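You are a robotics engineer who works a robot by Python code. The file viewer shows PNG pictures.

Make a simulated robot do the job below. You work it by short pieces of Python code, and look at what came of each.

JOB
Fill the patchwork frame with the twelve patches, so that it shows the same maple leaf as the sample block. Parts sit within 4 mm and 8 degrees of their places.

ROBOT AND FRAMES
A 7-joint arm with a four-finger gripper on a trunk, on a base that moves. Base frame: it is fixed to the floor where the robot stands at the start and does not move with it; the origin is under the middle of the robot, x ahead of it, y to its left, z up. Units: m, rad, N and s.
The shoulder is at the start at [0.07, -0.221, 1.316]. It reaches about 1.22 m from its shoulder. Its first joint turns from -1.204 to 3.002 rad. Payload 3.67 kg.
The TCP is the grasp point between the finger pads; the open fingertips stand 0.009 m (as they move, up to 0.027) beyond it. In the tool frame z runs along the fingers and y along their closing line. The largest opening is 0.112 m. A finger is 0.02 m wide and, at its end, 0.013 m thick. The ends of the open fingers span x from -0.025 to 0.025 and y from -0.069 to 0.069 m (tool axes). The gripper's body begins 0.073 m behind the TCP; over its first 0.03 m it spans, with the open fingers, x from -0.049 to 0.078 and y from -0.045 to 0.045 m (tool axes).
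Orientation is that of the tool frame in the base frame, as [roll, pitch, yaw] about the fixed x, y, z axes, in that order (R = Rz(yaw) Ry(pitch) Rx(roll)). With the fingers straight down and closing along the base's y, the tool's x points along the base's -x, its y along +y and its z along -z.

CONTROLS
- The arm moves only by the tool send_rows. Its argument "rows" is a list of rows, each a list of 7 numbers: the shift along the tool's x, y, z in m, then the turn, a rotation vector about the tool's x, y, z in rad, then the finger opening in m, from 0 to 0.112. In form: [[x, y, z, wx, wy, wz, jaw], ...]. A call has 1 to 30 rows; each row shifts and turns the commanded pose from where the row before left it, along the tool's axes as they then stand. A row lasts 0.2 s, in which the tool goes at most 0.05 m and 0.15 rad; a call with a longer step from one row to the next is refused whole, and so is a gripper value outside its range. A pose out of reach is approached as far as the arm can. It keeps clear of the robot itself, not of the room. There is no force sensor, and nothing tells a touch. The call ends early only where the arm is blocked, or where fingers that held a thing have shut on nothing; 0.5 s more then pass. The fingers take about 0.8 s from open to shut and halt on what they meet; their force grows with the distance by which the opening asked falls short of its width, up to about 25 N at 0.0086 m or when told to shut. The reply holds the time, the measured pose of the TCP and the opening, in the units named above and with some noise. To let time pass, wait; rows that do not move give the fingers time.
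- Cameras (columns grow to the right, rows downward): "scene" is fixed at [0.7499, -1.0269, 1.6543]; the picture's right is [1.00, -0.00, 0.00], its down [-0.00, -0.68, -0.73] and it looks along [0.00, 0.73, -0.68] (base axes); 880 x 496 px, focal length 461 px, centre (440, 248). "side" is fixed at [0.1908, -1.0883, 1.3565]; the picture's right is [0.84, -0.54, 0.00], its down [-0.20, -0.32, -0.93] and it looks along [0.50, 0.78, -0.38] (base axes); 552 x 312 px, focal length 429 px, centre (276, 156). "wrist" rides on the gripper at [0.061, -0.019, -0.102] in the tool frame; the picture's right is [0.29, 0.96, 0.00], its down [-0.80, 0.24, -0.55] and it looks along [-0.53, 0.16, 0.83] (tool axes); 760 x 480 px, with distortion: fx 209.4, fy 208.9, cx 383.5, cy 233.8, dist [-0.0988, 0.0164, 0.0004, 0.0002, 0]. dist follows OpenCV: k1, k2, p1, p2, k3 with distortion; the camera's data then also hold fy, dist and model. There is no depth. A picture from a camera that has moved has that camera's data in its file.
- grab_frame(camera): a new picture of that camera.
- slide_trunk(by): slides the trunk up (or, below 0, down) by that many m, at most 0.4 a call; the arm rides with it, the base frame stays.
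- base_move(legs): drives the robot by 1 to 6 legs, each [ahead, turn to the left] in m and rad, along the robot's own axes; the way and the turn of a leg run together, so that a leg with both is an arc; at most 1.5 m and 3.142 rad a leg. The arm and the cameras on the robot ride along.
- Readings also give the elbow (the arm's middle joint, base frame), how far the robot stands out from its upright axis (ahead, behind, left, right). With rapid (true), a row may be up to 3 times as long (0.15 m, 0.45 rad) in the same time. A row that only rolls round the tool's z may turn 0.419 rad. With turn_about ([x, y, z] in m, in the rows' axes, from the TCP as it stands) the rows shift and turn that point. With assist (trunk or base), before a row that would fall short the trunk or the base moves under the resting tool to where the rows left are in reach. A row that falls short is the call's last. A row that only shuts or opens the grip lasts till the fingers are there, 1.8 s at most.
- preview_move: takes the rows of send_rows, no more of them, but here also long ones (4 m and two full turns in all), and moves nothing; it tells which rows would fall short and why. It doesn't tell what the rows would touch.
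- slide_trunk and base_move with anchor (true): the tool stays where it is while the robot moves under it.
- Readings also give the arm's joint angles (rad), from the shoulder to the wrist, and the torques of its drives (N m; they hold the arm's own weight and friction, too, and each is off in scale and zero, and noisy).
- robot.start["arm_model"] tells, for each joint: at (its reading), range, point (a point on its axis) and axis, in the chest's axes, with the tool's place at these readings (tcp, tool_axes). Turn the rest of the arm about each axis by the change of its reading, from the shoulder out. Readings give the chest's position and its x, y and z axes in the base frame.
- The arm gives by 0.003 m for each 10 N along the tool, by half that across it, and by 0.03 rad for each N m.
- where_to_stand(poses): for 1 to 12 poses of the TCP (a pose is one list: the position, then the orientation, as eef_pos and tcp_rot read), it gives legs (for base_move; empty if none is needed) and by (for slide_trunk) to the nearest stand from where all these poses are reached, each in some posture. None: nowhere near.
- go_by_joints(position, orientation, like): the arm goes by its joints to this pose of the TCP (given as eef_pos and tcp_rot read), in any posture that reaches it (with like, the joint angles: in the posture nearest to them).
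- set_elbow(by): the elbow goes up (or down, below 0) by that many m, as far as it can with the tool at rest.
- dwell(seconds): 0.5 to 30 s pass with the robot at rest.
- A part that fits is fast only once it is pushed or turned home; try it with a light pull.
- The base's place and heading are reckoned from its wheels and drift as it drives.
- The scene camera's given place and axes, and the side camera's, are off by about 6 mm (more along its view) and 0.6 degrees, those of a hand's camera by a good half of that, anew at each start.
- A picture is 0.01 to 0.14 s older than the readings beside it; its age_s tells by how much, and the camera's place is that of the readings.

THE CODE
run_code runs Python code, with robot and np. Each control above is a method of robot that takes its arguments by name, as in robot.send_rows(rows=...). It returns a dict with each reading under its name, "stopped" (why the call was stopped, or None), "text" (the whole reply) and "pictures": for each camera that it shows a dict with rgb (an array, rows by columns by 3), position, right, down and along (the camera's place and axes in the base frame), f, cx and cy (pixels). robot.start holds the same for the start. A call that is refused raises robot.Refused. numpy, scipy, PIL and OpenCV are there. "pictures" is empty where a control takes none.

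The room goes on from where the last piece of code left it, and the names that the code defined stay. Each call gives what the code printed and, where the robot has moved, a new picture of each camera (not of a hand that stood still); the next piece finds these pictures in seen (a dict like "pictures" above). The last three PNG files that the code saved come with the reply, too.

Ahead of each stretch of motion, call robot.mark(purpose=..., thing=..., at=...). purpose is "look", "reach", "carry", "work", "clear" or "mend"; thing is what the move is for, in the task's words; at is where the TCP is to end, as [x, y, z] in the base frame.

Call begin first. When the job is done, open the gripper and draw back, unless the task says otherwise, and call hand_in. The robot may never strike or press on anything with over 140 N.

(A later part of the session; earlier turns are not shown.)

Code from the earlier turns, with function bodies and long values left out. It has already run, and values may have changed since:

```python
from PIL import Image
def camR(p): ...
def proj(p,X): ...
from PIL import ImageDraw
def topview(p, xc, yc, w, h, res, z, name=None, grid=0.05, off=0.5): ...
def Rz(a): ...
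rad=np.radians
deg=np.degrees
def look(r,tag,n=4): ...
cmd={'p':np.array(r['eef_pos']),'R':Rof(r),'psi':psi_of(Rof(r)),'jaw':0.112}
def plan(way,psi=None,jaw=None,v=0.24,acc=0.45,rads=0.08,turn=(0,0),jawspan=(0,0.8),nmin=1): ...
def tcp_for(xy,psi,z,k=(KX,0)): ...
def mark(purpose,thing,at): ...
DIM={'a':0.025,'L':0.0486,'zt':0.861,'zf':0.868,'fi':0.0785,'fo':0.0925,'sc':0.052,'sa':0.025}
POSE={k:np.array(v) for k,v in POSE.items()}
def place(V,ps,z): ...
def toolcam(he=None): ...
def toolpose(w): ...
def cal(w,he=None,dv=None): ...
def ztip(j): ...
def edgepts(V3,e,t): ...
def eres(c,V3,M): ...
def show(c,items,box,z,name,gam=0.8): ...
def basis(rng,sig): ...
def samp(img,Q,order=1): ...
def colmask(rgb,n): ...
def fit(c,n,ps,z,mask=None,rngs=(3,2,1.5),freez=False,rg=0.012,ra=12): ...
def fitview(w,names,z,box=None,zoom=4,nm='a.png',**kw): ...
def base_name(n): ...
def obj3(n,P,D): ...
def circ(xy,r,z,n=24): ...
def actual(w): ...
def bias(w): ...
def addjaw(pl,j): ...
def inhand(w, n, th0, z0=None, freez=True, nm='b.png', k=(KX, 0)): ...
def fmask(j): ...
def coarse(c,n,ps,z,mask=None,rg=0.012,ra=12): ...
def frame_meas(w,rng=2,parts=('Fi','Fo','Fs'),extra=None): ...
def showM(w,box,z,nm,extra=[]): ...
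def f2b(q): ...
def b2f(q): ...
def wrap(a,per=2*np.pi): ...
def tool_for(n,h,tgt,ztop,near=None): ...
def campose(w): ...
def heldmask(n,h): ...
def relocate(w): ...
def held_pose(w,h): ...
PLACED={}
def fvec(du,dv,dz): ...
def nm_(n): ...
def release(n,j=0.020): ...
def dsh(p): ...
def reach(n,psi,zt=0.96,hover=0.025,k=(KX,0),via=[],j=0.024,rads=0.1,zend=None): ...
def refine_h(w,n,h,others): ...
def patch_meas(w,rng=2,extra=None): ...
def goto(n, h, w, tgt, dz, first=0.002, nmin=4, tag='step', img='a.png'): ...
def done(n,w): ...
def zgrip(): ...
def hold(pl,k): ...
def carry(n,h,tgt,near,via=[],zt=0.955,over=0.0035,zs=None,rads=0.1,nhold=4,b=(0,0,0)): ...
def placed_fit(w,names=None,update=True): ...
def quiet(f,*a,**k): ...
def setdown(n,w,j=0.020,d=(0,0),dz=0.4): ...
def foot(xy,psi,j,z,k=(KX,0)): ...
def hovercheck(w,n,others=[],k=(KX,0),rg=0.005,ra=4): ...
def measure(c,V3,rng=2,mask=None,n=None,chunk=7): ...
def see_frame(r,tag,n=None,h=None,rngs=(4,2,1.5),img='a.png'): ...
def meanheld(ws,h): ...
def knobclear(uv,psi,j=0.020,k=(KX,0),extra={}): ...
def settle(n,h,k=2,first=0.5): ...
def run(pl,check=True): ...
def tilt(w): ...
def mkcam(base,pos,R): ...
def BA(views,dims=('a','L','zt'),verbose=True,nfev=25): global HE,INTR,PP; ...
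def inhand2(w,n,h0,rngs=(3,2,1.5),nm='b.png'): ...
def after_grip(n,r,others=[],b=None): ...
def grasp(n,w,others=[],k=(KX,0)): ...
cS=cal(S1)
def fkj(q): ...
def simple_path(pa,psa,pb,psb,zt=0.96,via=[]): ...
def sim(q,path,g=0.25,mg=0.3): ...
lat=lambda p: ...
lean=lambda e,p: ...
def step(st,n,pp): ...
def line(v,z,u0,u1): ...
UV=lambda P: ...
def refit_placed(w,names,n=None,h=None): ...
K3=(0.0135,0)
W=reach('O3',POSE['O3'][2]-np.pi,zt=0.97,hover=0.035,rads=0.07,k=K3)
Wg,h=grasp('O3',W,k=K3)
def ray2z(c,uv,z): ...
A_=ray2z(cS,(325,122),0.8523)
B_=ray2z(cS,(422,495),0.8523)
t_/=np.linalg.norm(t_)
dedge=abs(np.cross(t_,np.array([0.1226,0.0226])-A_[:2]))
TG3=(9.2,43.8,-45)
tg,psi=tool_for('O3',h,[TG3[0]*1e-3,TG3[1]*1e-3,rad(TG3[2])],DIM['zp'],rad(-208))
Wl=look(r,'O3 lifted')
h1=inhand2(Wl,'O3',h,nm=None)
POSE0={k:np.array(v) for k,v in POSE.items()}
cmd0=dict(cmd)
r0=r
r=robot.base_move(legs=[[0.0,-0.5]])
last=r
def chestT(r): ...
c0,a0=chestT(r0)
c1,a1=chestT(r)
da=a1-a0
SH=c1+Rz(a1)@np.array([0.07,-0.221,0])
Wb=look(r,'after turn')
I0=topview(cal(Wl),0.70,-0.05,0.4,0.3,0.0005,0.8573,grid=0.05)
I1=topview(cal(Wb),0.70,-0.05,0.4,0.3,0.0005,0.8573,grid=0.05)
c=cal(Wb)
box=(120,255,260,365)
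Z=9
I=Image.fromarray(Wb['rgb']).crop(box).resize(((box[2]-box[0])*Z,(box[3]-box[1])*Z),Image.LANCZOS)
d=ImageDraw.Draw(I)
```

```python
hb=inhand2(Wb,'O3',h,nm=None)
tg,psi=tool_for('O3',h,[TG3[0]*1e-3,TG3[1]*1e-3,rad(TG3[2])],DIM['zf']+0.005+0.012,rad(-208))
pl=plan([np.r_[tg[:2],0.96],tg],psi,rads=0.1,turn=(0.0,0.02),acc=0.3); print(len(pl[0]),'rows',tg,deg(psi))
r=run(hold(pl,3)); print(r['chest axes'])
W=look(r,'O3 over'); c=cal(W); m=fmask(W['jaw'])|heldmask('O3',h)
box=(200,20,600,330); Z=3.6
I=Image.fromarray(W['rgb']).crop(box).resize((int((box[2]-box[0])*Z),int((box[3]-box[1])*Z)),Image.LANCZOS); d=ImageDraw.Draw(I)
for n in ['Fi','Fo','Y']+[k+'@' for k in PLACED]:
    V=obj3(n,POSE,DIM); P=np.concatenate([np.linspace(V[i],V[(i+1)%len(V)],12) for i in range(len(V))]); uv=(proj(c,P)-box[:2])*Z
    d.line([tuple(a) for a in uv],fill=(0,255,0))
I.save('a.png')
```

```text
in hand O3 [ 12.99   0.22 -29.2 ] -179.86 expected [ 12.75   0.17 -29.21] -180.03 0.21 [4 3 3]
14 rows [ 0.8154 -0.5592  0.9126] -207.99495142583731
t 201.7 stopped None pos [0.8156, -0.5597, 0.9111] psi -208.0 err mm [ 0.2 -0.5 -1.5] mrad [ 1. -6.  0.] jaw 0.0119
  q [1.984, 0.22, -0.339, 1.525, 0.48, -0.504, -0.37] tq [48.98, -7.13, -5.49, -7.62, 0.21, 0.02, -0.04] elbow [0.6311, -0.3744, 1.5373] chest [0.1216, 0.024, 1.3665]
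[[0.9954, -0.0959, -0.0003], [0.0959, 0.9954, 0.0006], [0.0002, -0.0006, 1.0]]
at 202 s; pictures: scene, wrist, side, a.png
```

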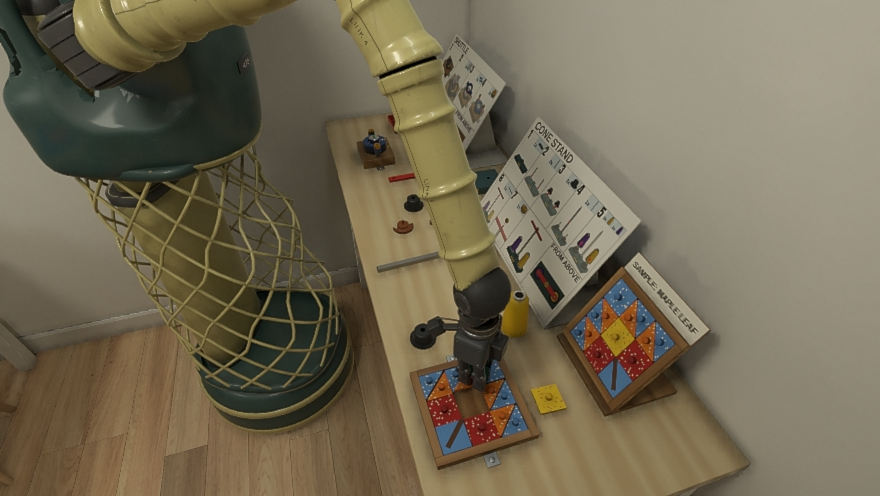

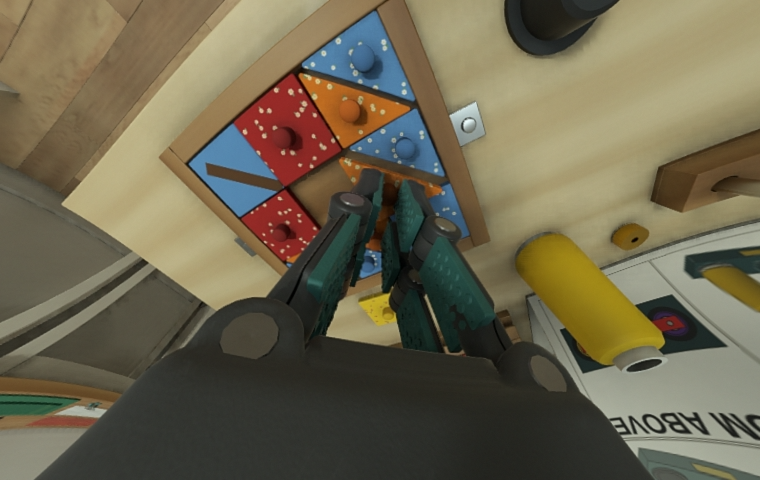

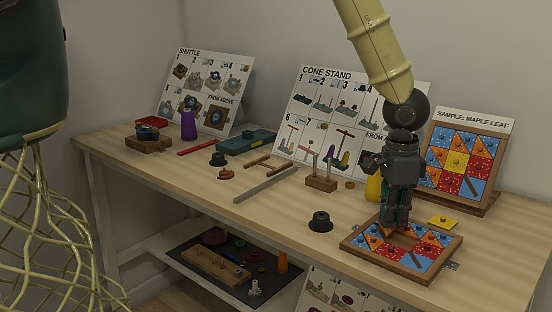

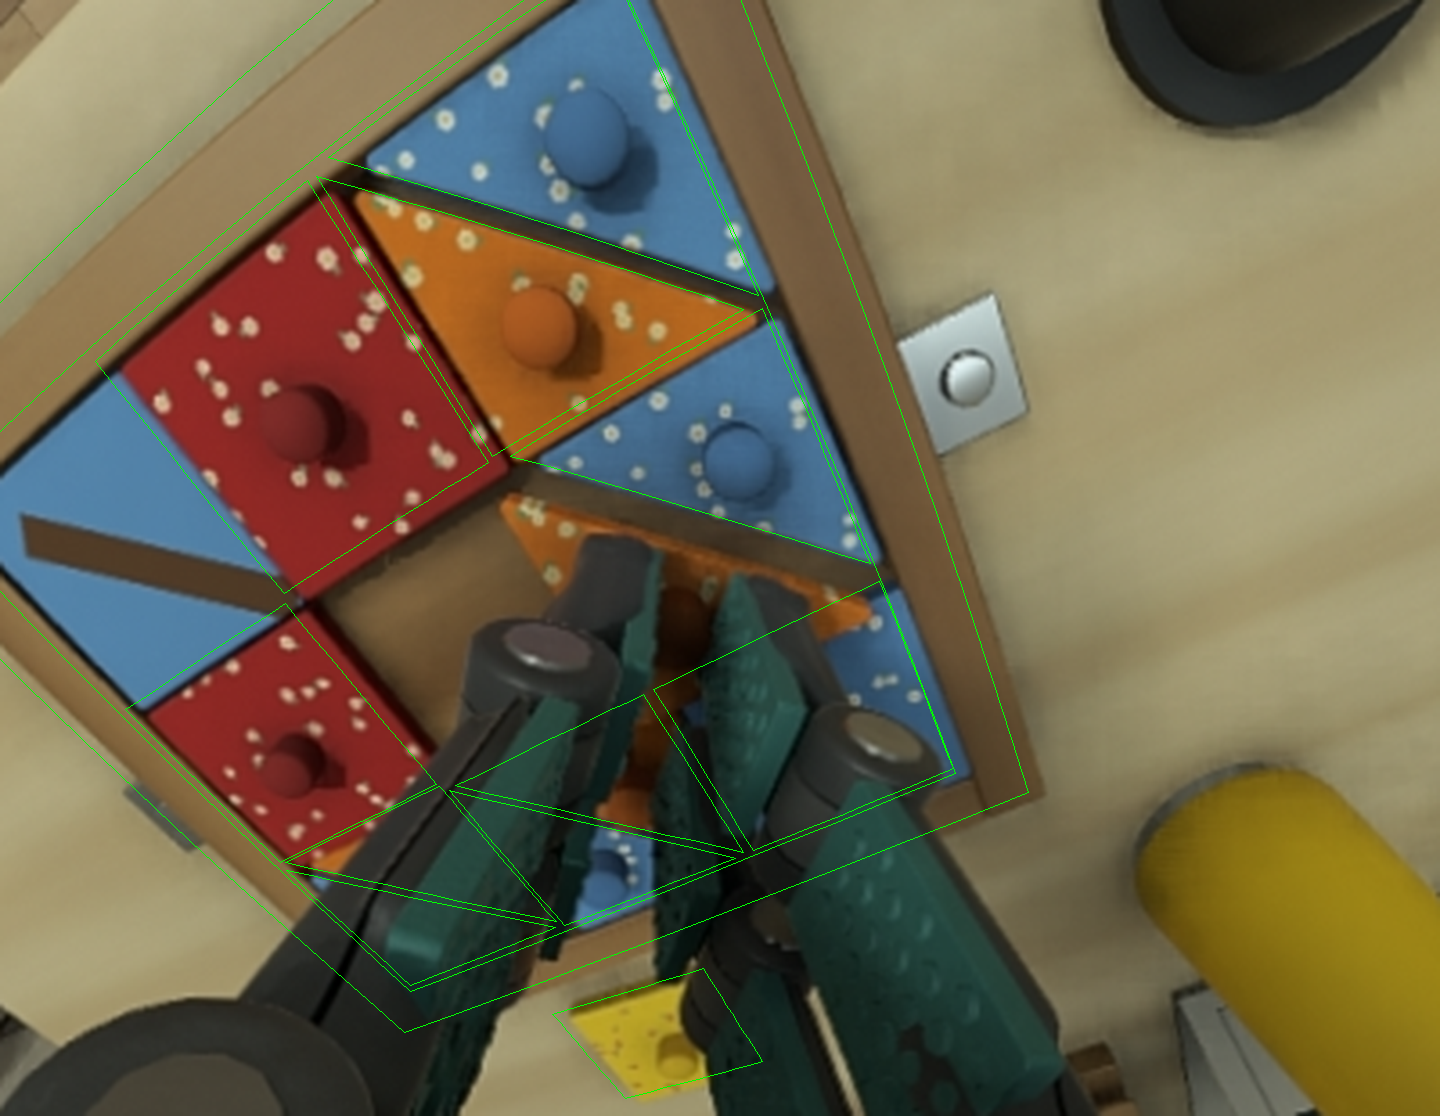

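```python
def shiftall(d,a,about):
    for k in list(POSE):
        if k in('F','Y') or '@' in k:
            p=np.array(POSE[k],float); p[:2]=about+Rz(a)[:2,:2]@(p[:2]-about)+d; p[2]+=a; POSE[k]=p
ds=[]
for n in ['R2','B1','O2']:
    f=fit(c,n,POSE[n+'@'],DIM['zp'],m,rg=0.007,ra=2); print(n,(f[0][:3]-POSE[n+'@'])*[1e3,1e3,57.3],f[2]); ds.append(f[0][:2]-POSE[n+'@'][:2])
shiftall(np.median(ds,0),0,POSE['F'][:2].copy())
for it in range(3):
    w=quiet(see_frame,r,'realign','O3',h,img=None); dv=w['dv']; print(dv*1e3)
    p=toolpose(w)[0]; X=np.r_[POSE['F'][:2],DIM['zp']]; dX=dv[:3]+np.cross(dv[3:],X-p)
    shiftall(-dX[:2],-dv[5],X[:2].copy())
print(POSE['F'],POSE0['F'])
W=see_frame(r,'O3 over','O3',h); refit_placed(W,['B4','O2','R2','B1','R1','BS'],'O3',h)
h2=inhand2(W,'O3',hb,rngs=(2,1.5))
W=see_frame(r,'O3 over','O3',hb)
```

```text
R2 [2.272  3.5383 0.2745] 0.0906593808496349
B1 [1.5823 3.3782 0.8475] 0.28374514274272333
O2 [2.1063 3.7355 0.269 ] 0.09081321819169148
[ 0.365  -0.0421 -0.2836 -5.3419  3.4544 -6.4233]
[ 0.1633  0.2501 -0.2749 -5.3341  3.4769  0.0454]
[ 0.1678  0.2487 -0.2986 -5.4963  3.5989 -0.048 ]
[ 0.8103 -0.5939  0.3028] [ 0.8082 -0.5976  0.2963]
 dv [ 0.1  0.3 -0.3 -5.4  3.3  0.1] bias [ 0.81 -0.21 -1.77] {'Fi': (34, 0.13), 'Fo': (53, 0.25), 'Fs': (34, 0.17), 'R1@': (20, 0.11), 'R2@': (39, 0.1), 'B1@': (44, 0.35), 'O2@': (37, 0.26), 'BS@': (7, 0.23), 'B4@': (33, 0.4), 'Y': (6, 0.19)} chest z [0.0002, -0.0006, 1.0]
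 held at [ 6.81 39.95] angle -45.41 top over final 16.39 mm
   B4 [-9.66 60.87] 135.3 was [-9.65 60.86] 135.29 [11 14 10]
   O2 [-43.71  42.53] -45.36 was [-43.71  42.54] -45.33 [11 16 11]
   R2 [-52.1   -0.95] 0.18 was [-52.09  -0.91] 0.15 [ 8 11 10 10]
   B1 [-61.53  62.23] 134.98 was [-61.55  62.23] 134.99 [13 17 14]
   R1 [  0.27 -52.81] -0.09 was [  0.24 -52.74] -0.2 [0 6 7 7]
in hand O3 [ 12.84   0.29 -29.05] -180.18 expected [ 12.99   0.22 -29.2 ] -179.86 0.16 [2 6 3]
 dv [ 0.2  0.2 -0.  -3.2  3.5 -0.3] bias [ 0.82 -0.31 -1.51] {'Fi': (34, 0.08), 'Fo': (53, 0.3), 'Fs': (34, 0.13), 'R1@': (20, 0.05), 'R2@': (39, 0.08), 'B1@': (44, 0.21), 'O2@': (39, 0.06), 'BS@': (7, 0.14), 'B4@': (34, 0.12), 'Y': (6, 0.21)} chest z [0.0002, -0.0006, 1.0]
 held at [ 6.6  40.05] angle -45.27 top over final 16.66 mm
at 202 s; pictures: b.png, a.png
```

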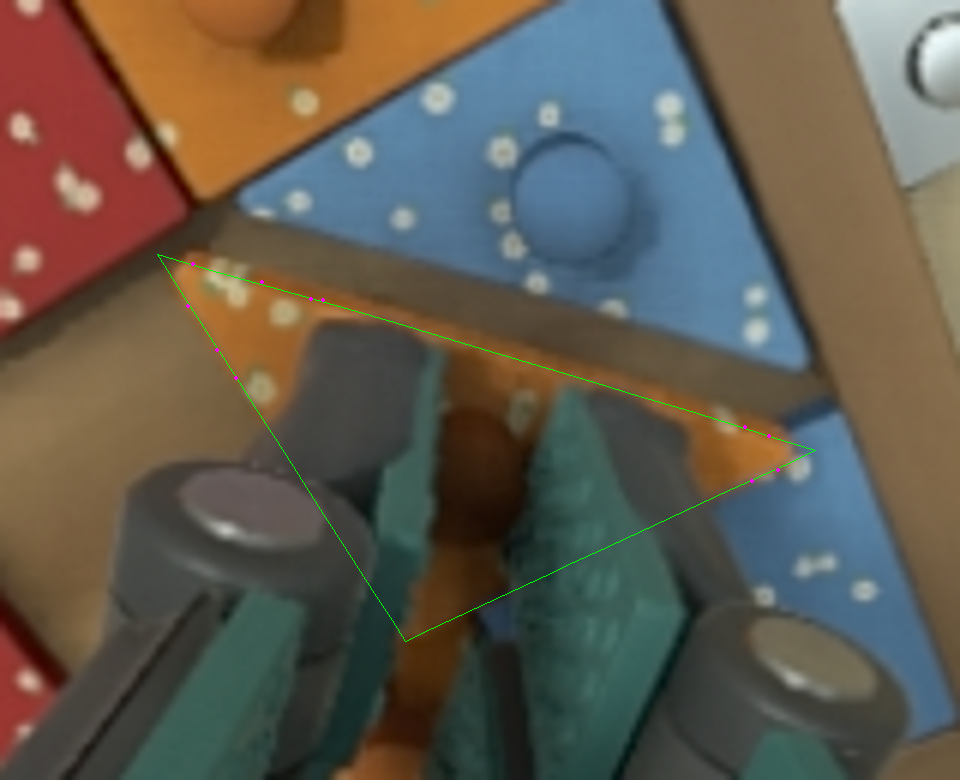

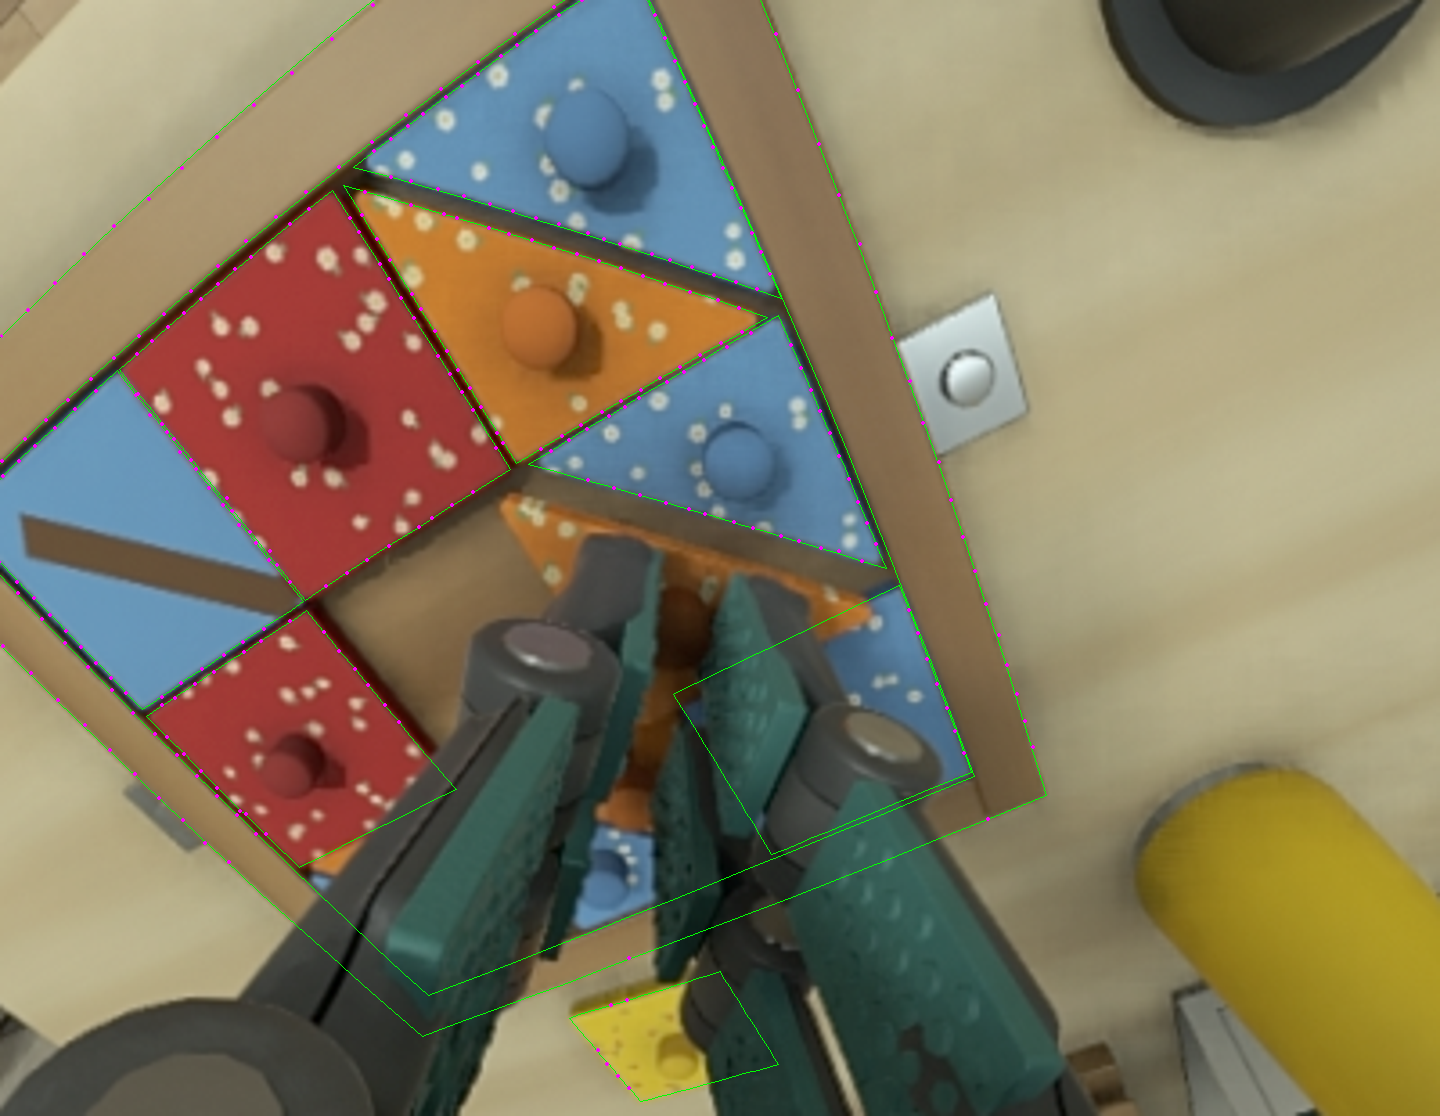

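```python
h=(h+hb+h2)/3; TG3=(9.3,43.6,-45)
print(knobclear(TG3[:2],cmd['psi'],0.018,h[:2]))
mh=meanheld([W],h)
W=goto('O3',h,mh,TG3,0.6,first=0.006,tag='in',nmin=7)
```

```text
{'O4': 5.6, 'B4': 7.8, 'BS': 10.4}
mean held [ 6.69 39.95] -45.43 16.71 mean bias [ 0.82 -0.31 -1.51]
move [2.68 3.72] -16.11 turn 0.43
t 203.7 stopped None pos [0.816, -0.5562, 0.8953] psi -207.6 err mm [-0.9 -1.3 -1.2] mrad [ 2. -2.  2.] jaw 0.0119
  q [1.96, 0.223, -0.325, 1.515, 0.48, -0.489, -0.372] tq [48.7, -6.26, -4.82, -6.9, 0.11, 0.05, 0.06] elbow [0.6318, -0.3754, 1.5246] chest [0.1215, 0.024, 1.3665]
 dv [ 0.8  1.2  0.  -4.3  1.4 -0.5] bias [-0.11 -0.01 -1.34] {'Fi': (35, 0.1), 'Fo': (49, 0.21), 'Fs': (37, 0.27), 'R1@': (20, 0.12), 'R2@': (43, 0.06), 'B1@': (50, 0.28), 'O2@': (42, 0.09), 'BS@': (7, 0.39), 'B4@': (24, 0.09), 'Y': (4, 0.14)} chest z [0.0002, -0.0006, 1.0]
 held at [ 8.48 44.14] angle -44.91 top over final 0.77 mm
 miss (u,v,z,angle) [-0.82  0.54  0.17  0.09]
at 204 s; pictures: scene, wrist, side, a.png
```

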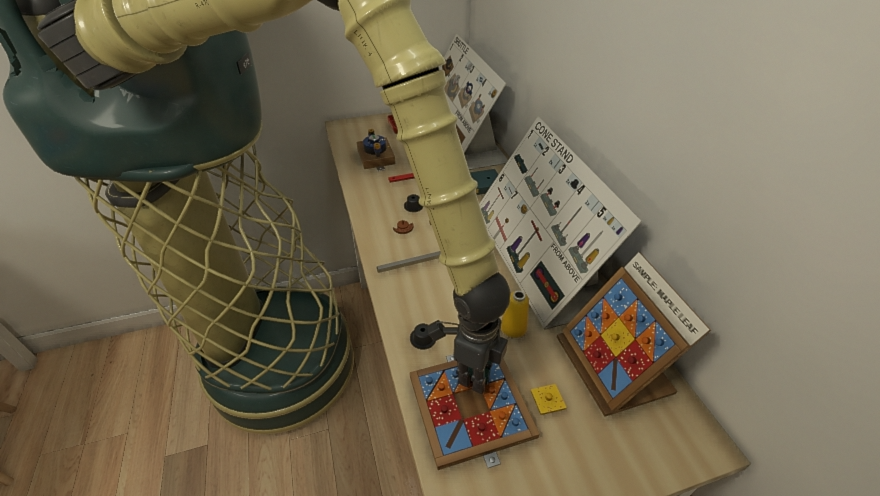

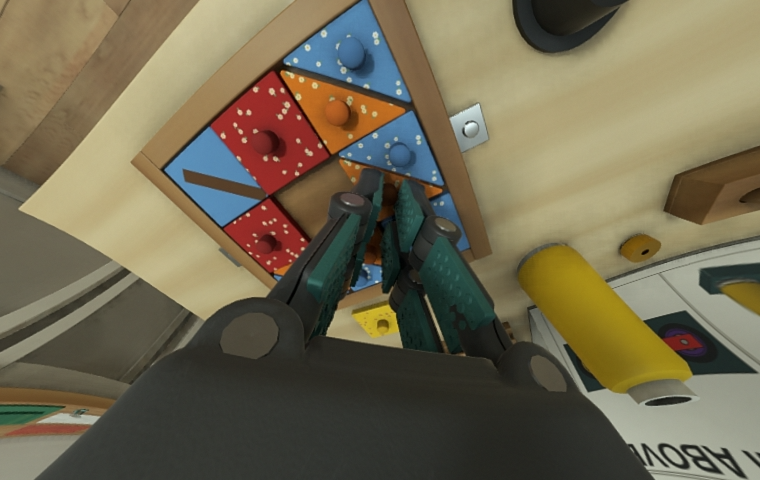

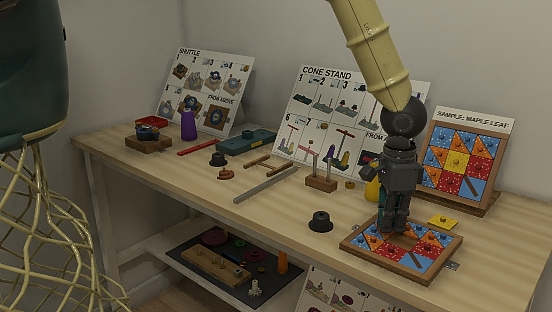

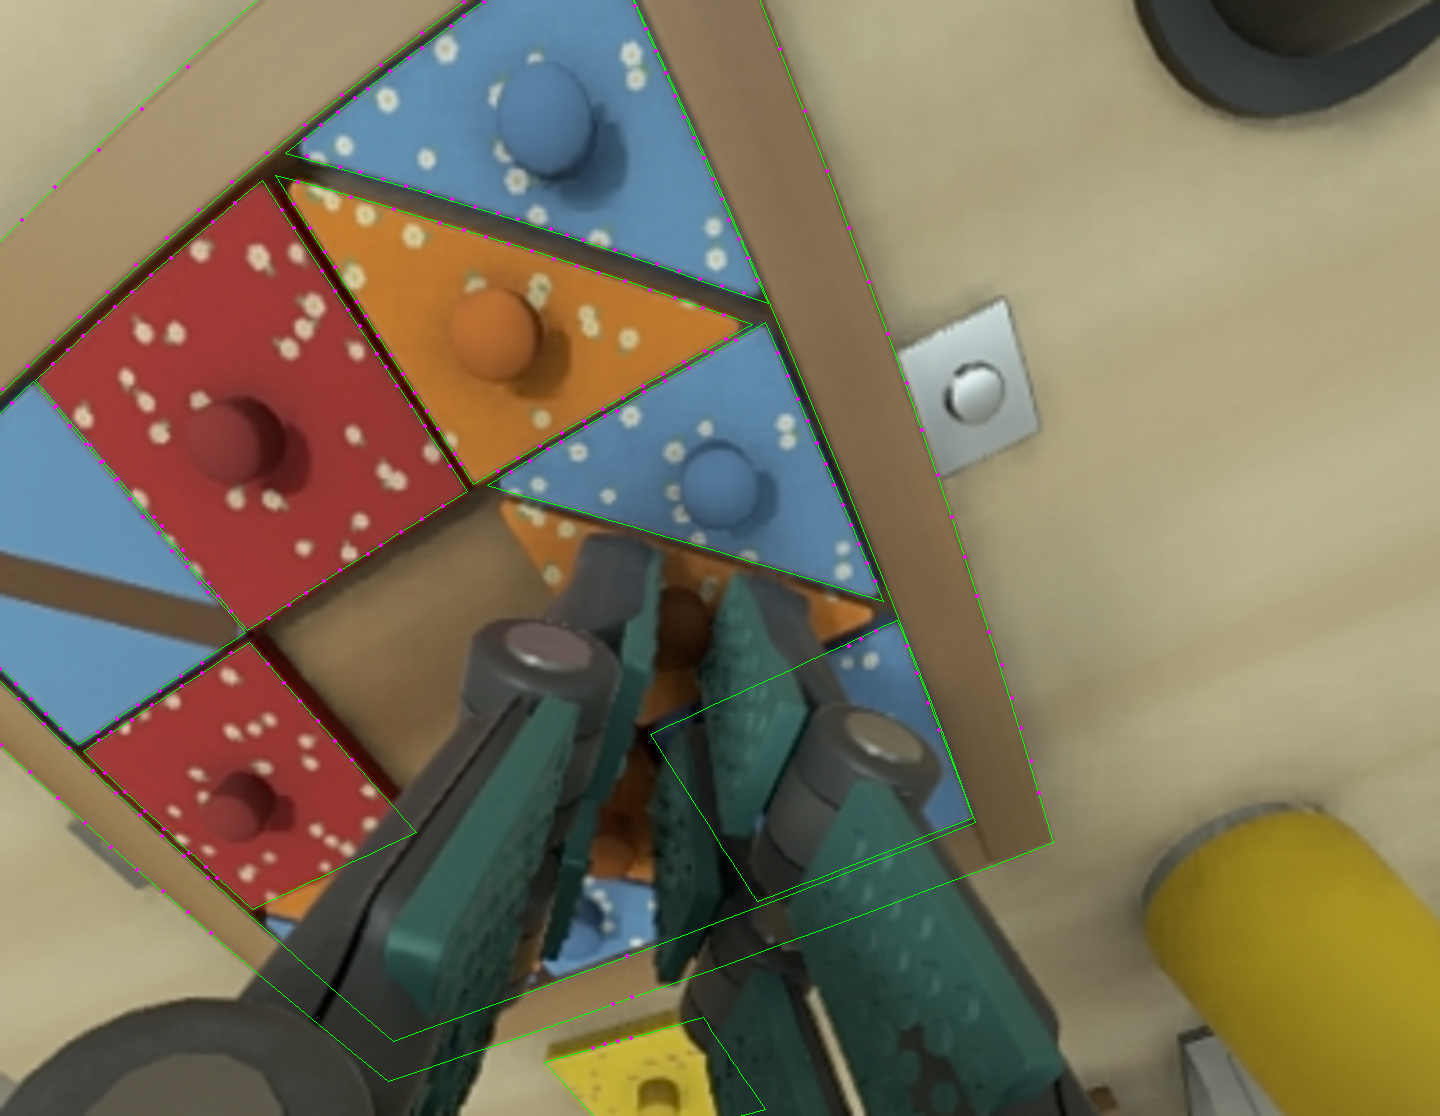

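```python
setdown('O3',W,j=0.018,dz=0.2)
for ps in (-208,-253,-298): print(ps,knobclear((0.5,0.0),rad(ps),0.018,K3))
A_=ray2z(cS,(557,337),0.8523); B_=ray2z(cS,(606,415),0.8523); print('stand front edge',A_,B_)
psiY=POSE['Y'][2]+rad(135-360); tgY=tcp_for(POSE['Y'],psiY,zgrip(),K3); t_=(B_-A_)[:2]; t_/=np.linalg.norm(t_); print(deg(psiY),tgY,abs(np.cross(t_,tgY[:2]-A_[:2])))
pl=plan([np.r_[cmd['p'][:2],0.95],np.r_[tgY[:2],0.95],tgY+[0,0,0.025]],psiY,0.024,turn=(0.025,0.015),jawspan=(0.3,0.8),rads=0.1)
for s_ in pl[1]: print(((s_['p']-cmd['p'])*1e3).round(1),round(s_['jaw'],4))
print(robot.preview_move(rows=pl[0])['text'])
```

```text
t 204.4 stopped None pos [0.8161, -0.5558, 0.8952] psi -207.6 err mm [-0.8 -0.9 -0.7] mrad [ 0. -1.  2.] jaw 0.0119
  q [1.96, 0.222, -0.325, 1.515, 0.478, -0.49, -0.37] tq [47.03, -5.38, -5.62, -6.57, 0.24, 0.15, 0.07] elbow [0.637, -0.3765, 1.5248] chest [0.1215, 0.0241, 1.3665]
t 205.2 stopped None pos [0.8173, -0.5566, 0.894] psi -207.6 err mm [ 0.4 -1.7 -1.9] mrad [ 2. -2.  2.] jaw 0.0178
  q [1.958, 0.222, -0.325, 1.513, 0.478, -0.49, -0.37] tq [48.66, -5.84, -5.91, -7.02, 0.1, 0.16, 0.05] elbow [0.6358, -0.3763, 1.5238] chest [0.1215, 0.0241, 1.3665]
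-208 {'R1': 9.3, 'O4': 9.8, 'B3': 12.5}
-253 {'R1': 8.8, 'O1': 15.0, 'O4': 15.9}
-298 {'R2': 8.3, 'R1': 9.4, 'O3': 19.5}
stand front edge [ 0.9978 -0.444   0.8523] [ 1.0542 -0.6175  0.8523]
-211.37465202655534 [ 0.9672 -0.5891  0.8865] 0.07393455719798316
[0. 0. 7.] 0.018
[ 2.1 -0.5 27.9] 0.018
[28.6 -6.5 48.5] 0.018
[ 69.5 -15.8  54. ] 0.024
[110.8 -25.2  52. ] 0.024
[143.1 -32.6  41.3] 0.024
[150.4 -34.2  22.6] 0.024
[150.4 -34.2  15.5] 0.024
every row is in reach
at 205 s; pictures: scene, wrist, side
```

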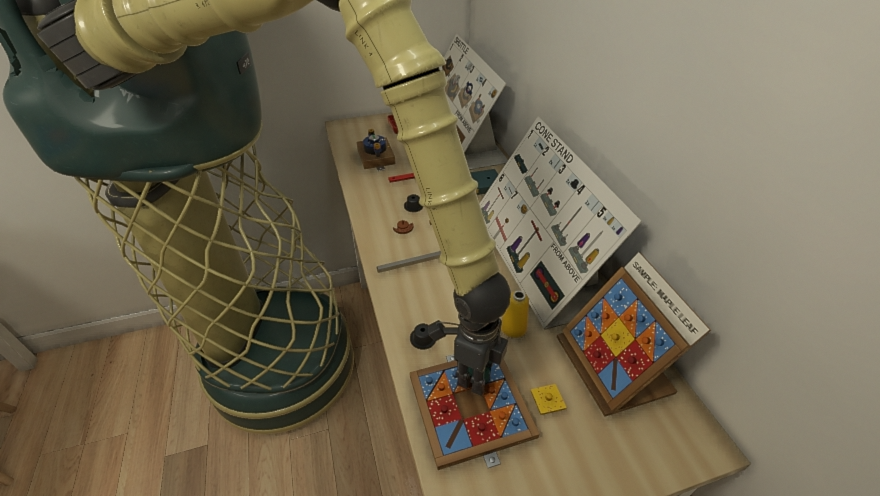

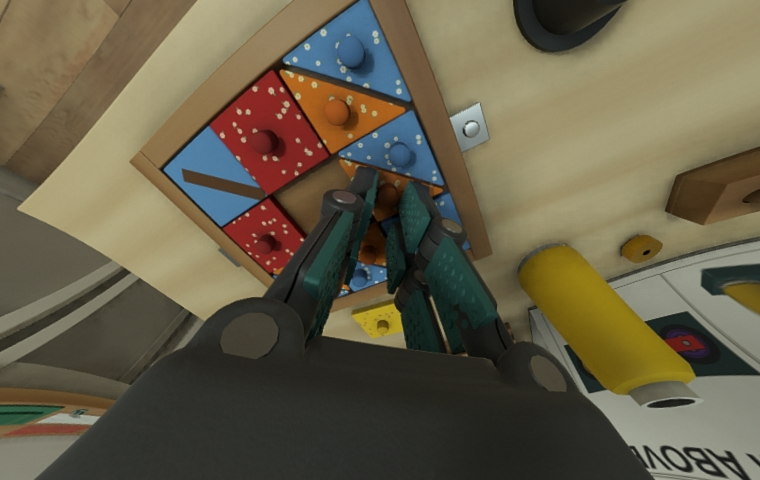

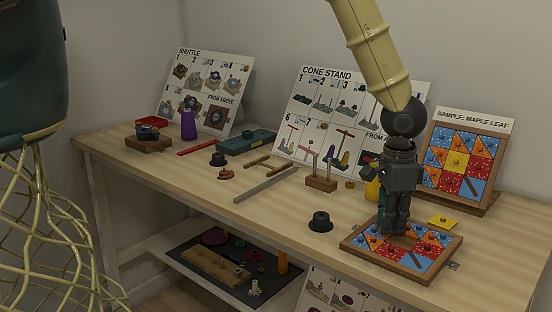

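```python
def tri(ca,ua,cb,ub):
    A=np.zeros((3,3)); b=np.zeros(3)
    for c,uv in ((ca,ua),(cb,ub)):
        d=camR(c)@np.array([(uv[0]-c['cx'])/c['f'],(uv[1]-c['cy'])/c['f'],1.0]); d/=np.linalg.norm(d); P=np.eye(3)-np.outer(d,d); A+=P; b+=P@np.array(c['position'])
    return np.linalg.solve(A,b)
T1=tri(cS,(622.5,267.5),seen['side'],(434,121)); T2=tri(cS,(689,345),seen['side'],(508,131)); print(T1,T2)
dtop=abs(np.cross(t_,tgY[:2]-T2[:2])); print('top of sample from TCP axis',dtop); assert dtop>0.13
W=reach('Y',psiY,zt=0.95,hover=0.028,k=K3)
hovercheck(W,'Y',k=K3); print(POSE['Y'],bias(W)*1e3)
```

```text
[ 1.0972 -0.4186  1.029 ] [ 1.1466 -0.5912  1.0376]
top of sample from TCP axis 0.1698819893750875
8 rows 0.7706453721750437
t 207.2 stopped None pos [0.9675, -0.5906, 0.914] psi -211.4 err mm [ 0.3 -1.5 -0.5] mrad [ 4. -0. -2.] jaw 0.0237
  q [1.765, 0.192, -0.387, 0.984, 0.473, -0.846, -0.138] tq [53.97, -3.72, -7.38, -10.56, 0.22, 0.03, -0.03] elbow [0.6635, -0.3629, 1.4279] chest [0.1215, 0.0243, 1.3644]
 chest z [0.0002, -0.0005, 1.0] [3.316, -3.316]
Y hover Y [ 0.9554 -0.5829  0.233   0.8573] 13.4 0.1 [ 4  9 10  1]
dv [ 0.5801  0.9378 -0.5603 -0.6866  1.6552  5.4338]
Y hover Y [ 0.9558 -0.5821  0.239   0.8573] 13.7 0.09 [ 4  9 10  2]
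height by size: 0.58 mm
[ 0.9558 -0.5821  0.239 ] [ 0.4153 -0.5746 -1.0621]
at 207 s; pictures: scene, wrist, side, a.png
```

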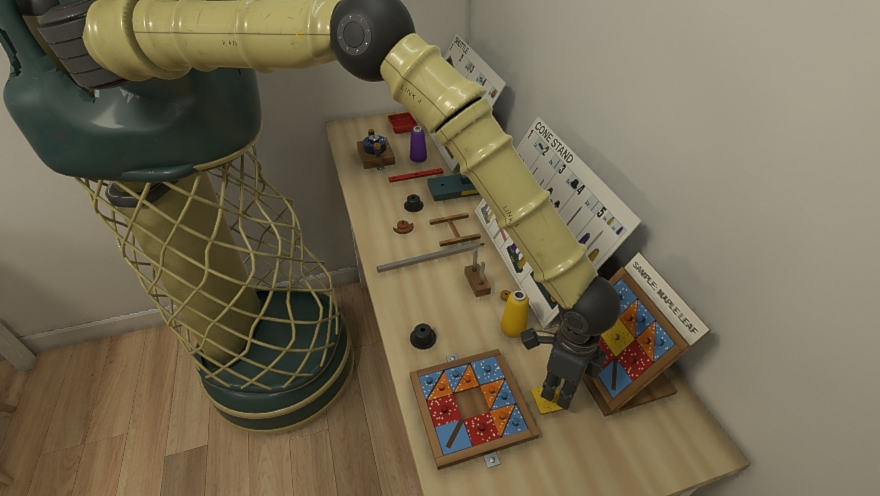

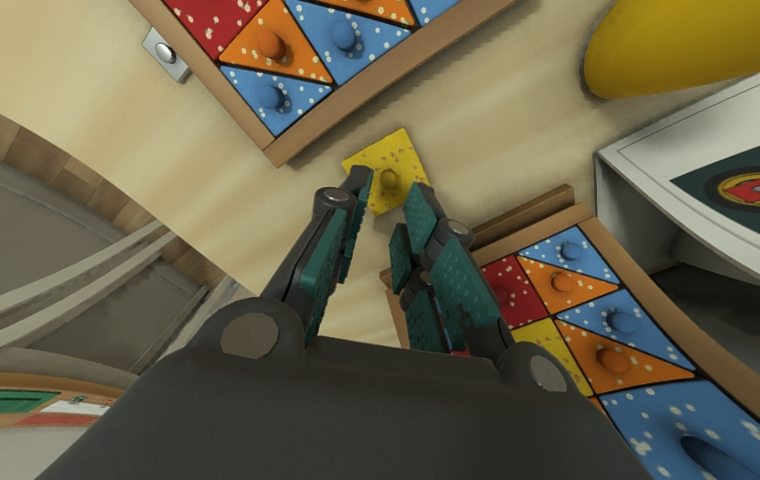

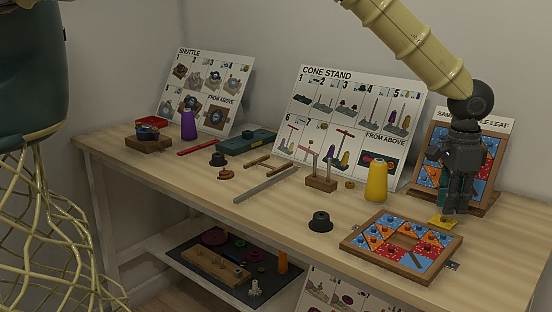

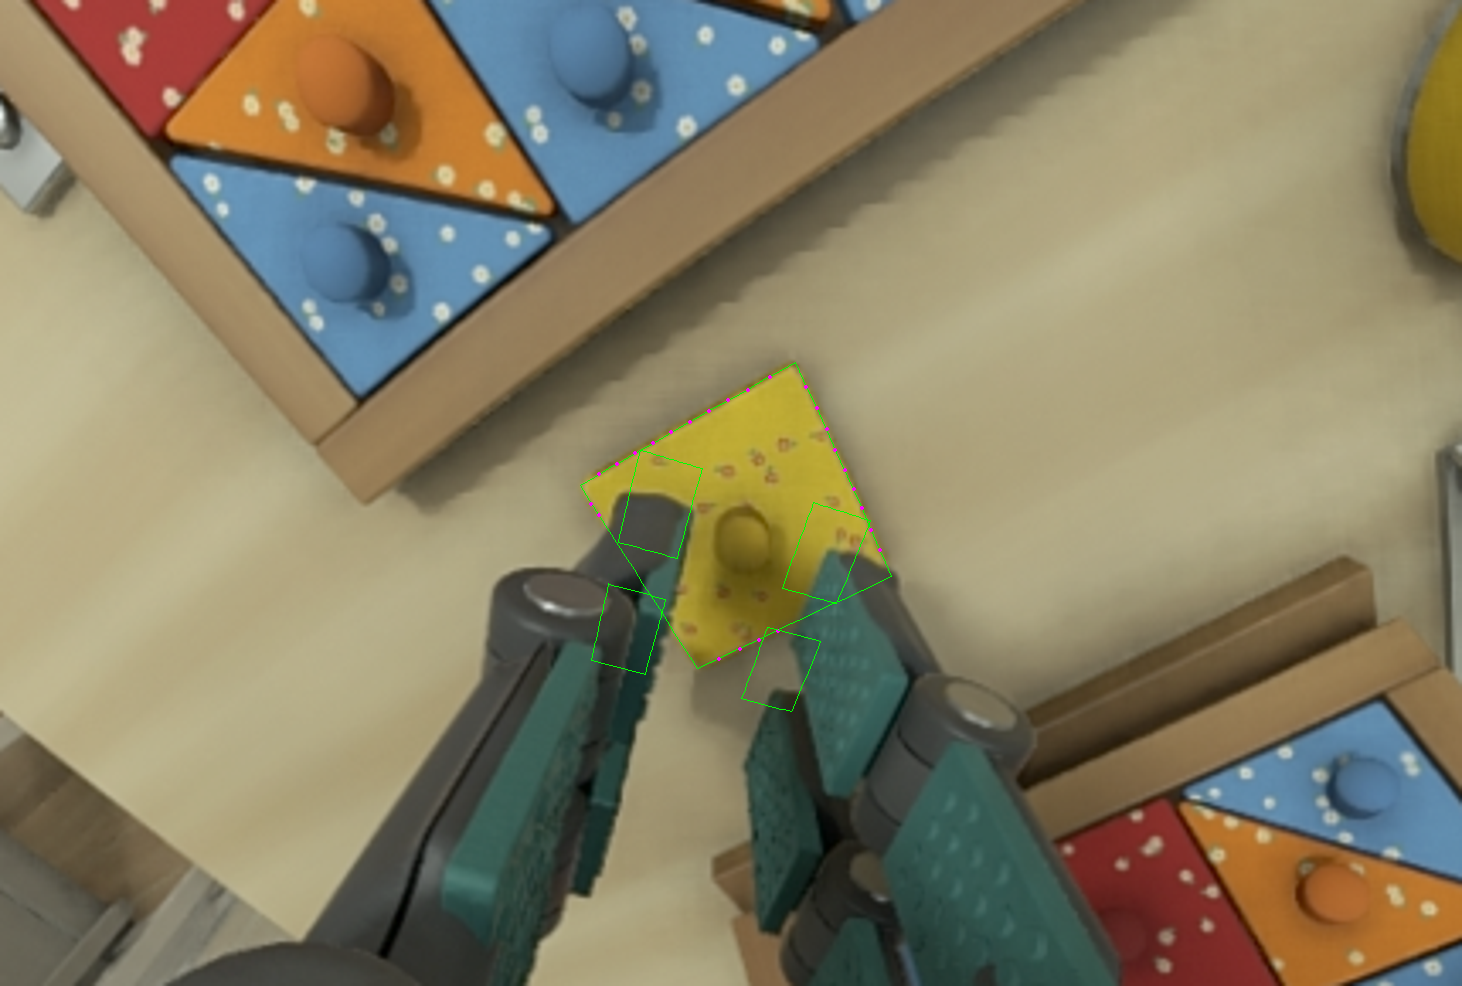

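```python
Wh=W
W=see_frame(last,'Y hover2',img=None); refit_placed(W,['O1','B2','B3','O4']); relocate(W)
res=fitview(W,['Y'],DIM['zt'],rg=0.002,ra=1); POSE['Y']=res['Y'][:3]
print('bias',bias(W)*1e3); assert np.abs(bias(W)-bias(Wh)).max()<0.0015
Wg,h=grasp('Y',W,k=K3)
```

```text
dv [  0.3   3.6   0.8 -19.9   4.4   3.2] bias [0.14 2.06 0.27] {'Fi': (11, 0.1), 'Fo': (32, 0.1), 'R1@': (12, 0.08), 'B2@': (25, 0.47), 'B3@': (15, 0.37), 'BS@': (6, 0.24), 'Y': (17, 0.27)} chest z [0.0002, -0.0005, 1.0]
   O1 [ 41.81 -42.75] 134.74 was [ 41.82 -42.74] 134.72 [11 16 13]
   B2 [ 60.35 -61.32] -45.15 was [ 60.34 -61.29] -45.1 [10 16 12]
   B3 [61.31 -8.17] -45.35 was [61.27 -8.19] -45.38 [13 13 14]
   O4 [43.76 10.71] 135.02 was [43.82 10.6 ] 135.22 [ 0 11  3]
Y hover2 Y [ 0.9555 -0.5805  0.2385  0.8573] 13.7 0.11 [ 4  9 10  2]
bias [0.0703 1.7456 0.1961]
Traceback (most recent call last):
  File "code86", line 4, in <module>
    print('bias',bias(W)*1e3); assert np.abs(bias(W)-bias(Wh)).max()<0.0015
                                      ^^^^^^^^^^^^^^^^^^^^^^^^^^^^^^^^^^^^^
AssertionError
at 207 s; pictures: none, as the robot has not moved
```

```python
F0=POSE0['F']
for n in ['O1','B2','B3','O4']:
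    x=POSE0[n+'@']; q=np.r_[Rz(-F0[2])[:2,:2]@(x[:2]-F0[:2]),x[2]-F0[2]]; PLACED[n]=q; POSE[n+'@']=f2b(q); print(n,q[:2]*1e3,deg(q[2]))
POSE['Y']=np.array([0.9558,-0.5821,0.239])
W=look(last,'Y hover3',6); c=cal(W); box=(170,0,520,230); Z=4.4
I=Image.fromarray(W['rgb']).crop(box).resize((int((box[2]-box[0])*Z),int((box[3]-box[1])*Z)),Image.LANCZOS); d=ImageDraw.Draw(I)
for n in ['Fi','Fo','Y']+[k+'@' for k in ['O1','B2','B3','O4','R1','BS']]:
    V=obj3(n,POSE,DIM); P=np.concatenate([np.linspace(V[i],V[(i+1)%len(V)],12) for i in range(len(V))]); uv=(proj(c,P)-box[:2])*Z
    ok=np.abs(proj(c,P)-[380,240]).max(1)<400
    for i in range(len(uv)-1):
        if ok[i] and ok[i+1]: d.line([tuple(uv[i]),tuple(uv[i+1])],fill=(0,255,0))
I.save('a.png')
for n in ['O1','B2','B3']:
    f=fit(c,n,POSE[n+'@'],DIM['zp'],fmask(W['jaw']),rg=0.004,ra=2); print(n,(f[0][:3]-POSE[n+'@'])*[1e3,1e3,57.3],f[2],f[3])
f=fit(c,'Y',POSE['Y'],DIM['zt'],fmask(W['jaw']),rg=0.004,ra=2); print('Y',(f[0][:3]-POSE['Y'])*[1e3,1e3,57.3],f[2],f[3])
```

```text
O1 [ 42.6729 -43.7966] 134.8900256138994
B2 [ 61.106  -61.8396] -44.627146191538685
B3 [61.5701 -9.5474] -45.37439471135998
O4 [44.4345  9.2646] 134.99644818603232
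O1 [-0.5465 -0.8307 -0.2829] 0.07888810297681456 [11 16 13]
B2 [-0.8845 -1.0219 -0.3666] 0.032072443214571034 [10 17 13]
B3 [-0.5304 -0.9144 -0.1102] 0.12744833663108185 [13 14 14]
Y [-0.4299 -0.7813 -0.3186] 0.11542398002862046 [ 4  9 10  1]
at 207 s; pictures: a.png
```

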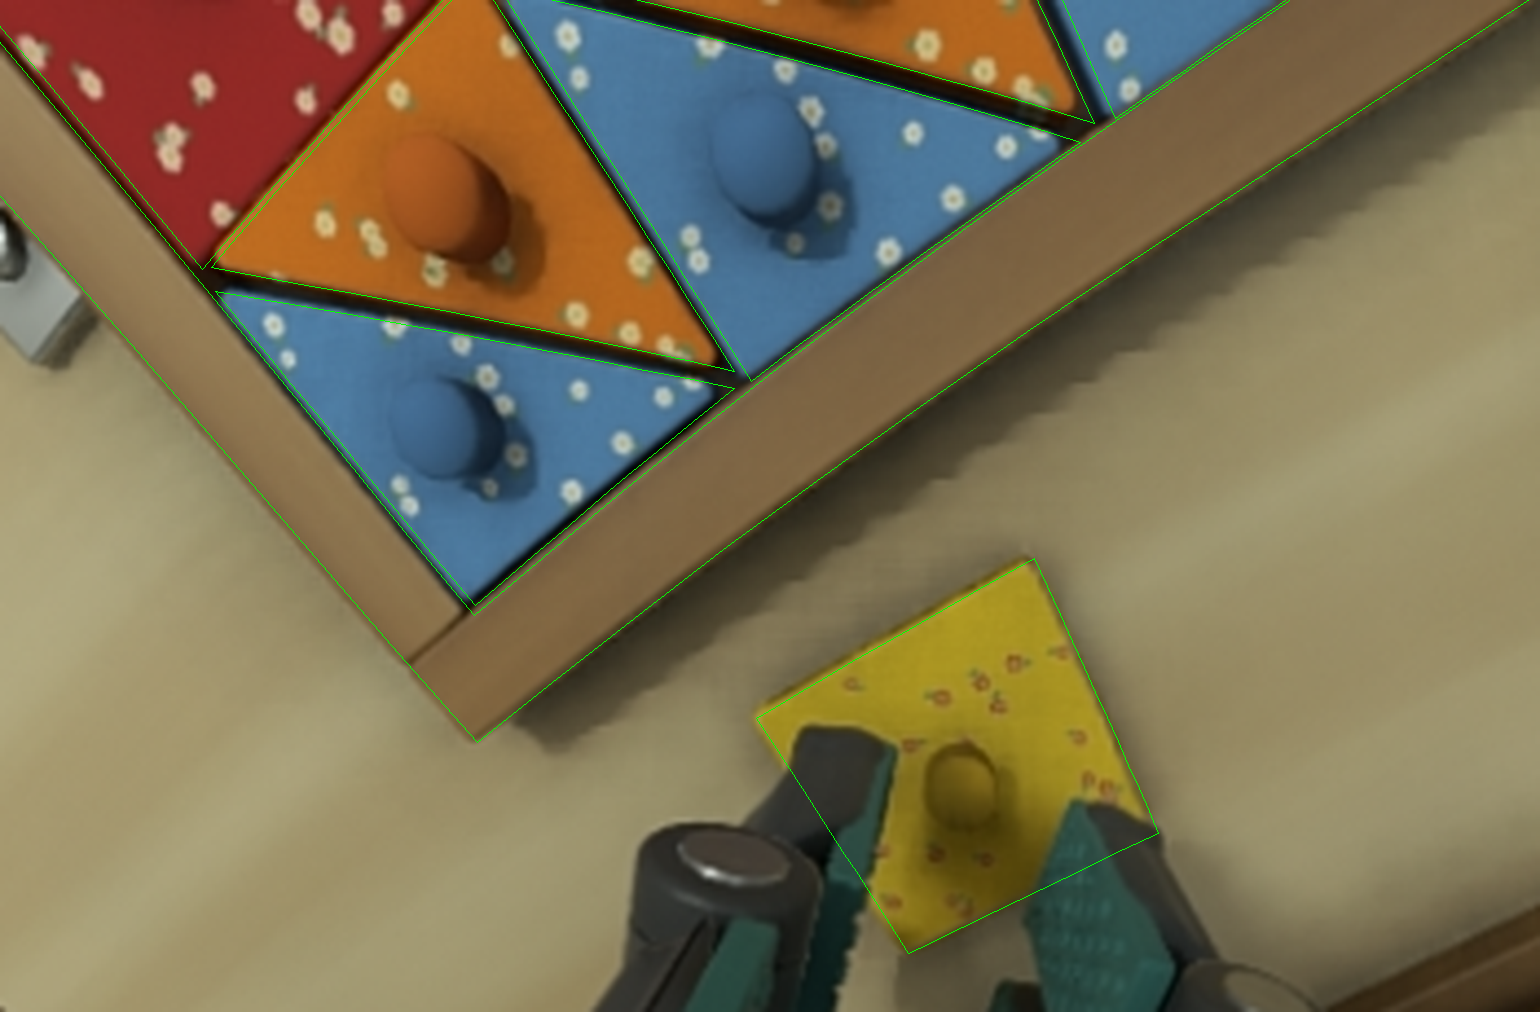

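```python
print(POSE['Y'],bias(Wh)*1e3)
Wg,h=grasp('Y',Wh,k=K3)
```

```text
[ 0.9558 -0.5821  0.239 ] [ 0.4153 -0.5746 -1.0621]
bias [ 0.4153 -0.5746 -1.0621]
t 209.5 stopped None pos [0.9679, -0.5897, 0.8866] psi -211.4 err mm [ 1.  -1.1 -1. ] mrad [ 6. -3. -2.] jaw 0.012
  q [1.724, 0.199, -0.374, 0.955, 0.475, -0.833, -0.134] tq [53.73, -3.23, -6.99, -10.81, -0.03, -0.07, 0.21] elbow [0.6627, -0.3672, 1.41] chest [0.1217, 0.024, 1.3644]
knob was at [ 13.5363   0.0732 -29.2276] bias [ 0.4033 -0.7557 -1.057 ]
in hand Y [ 13.76   0.32 -29.15] -134.88 expected [ 13.54   0.   -29.23] -134.79 0.15 [ 0 11 12  4]
at 210 s; pictures: scene, wrist, side, b.png
```

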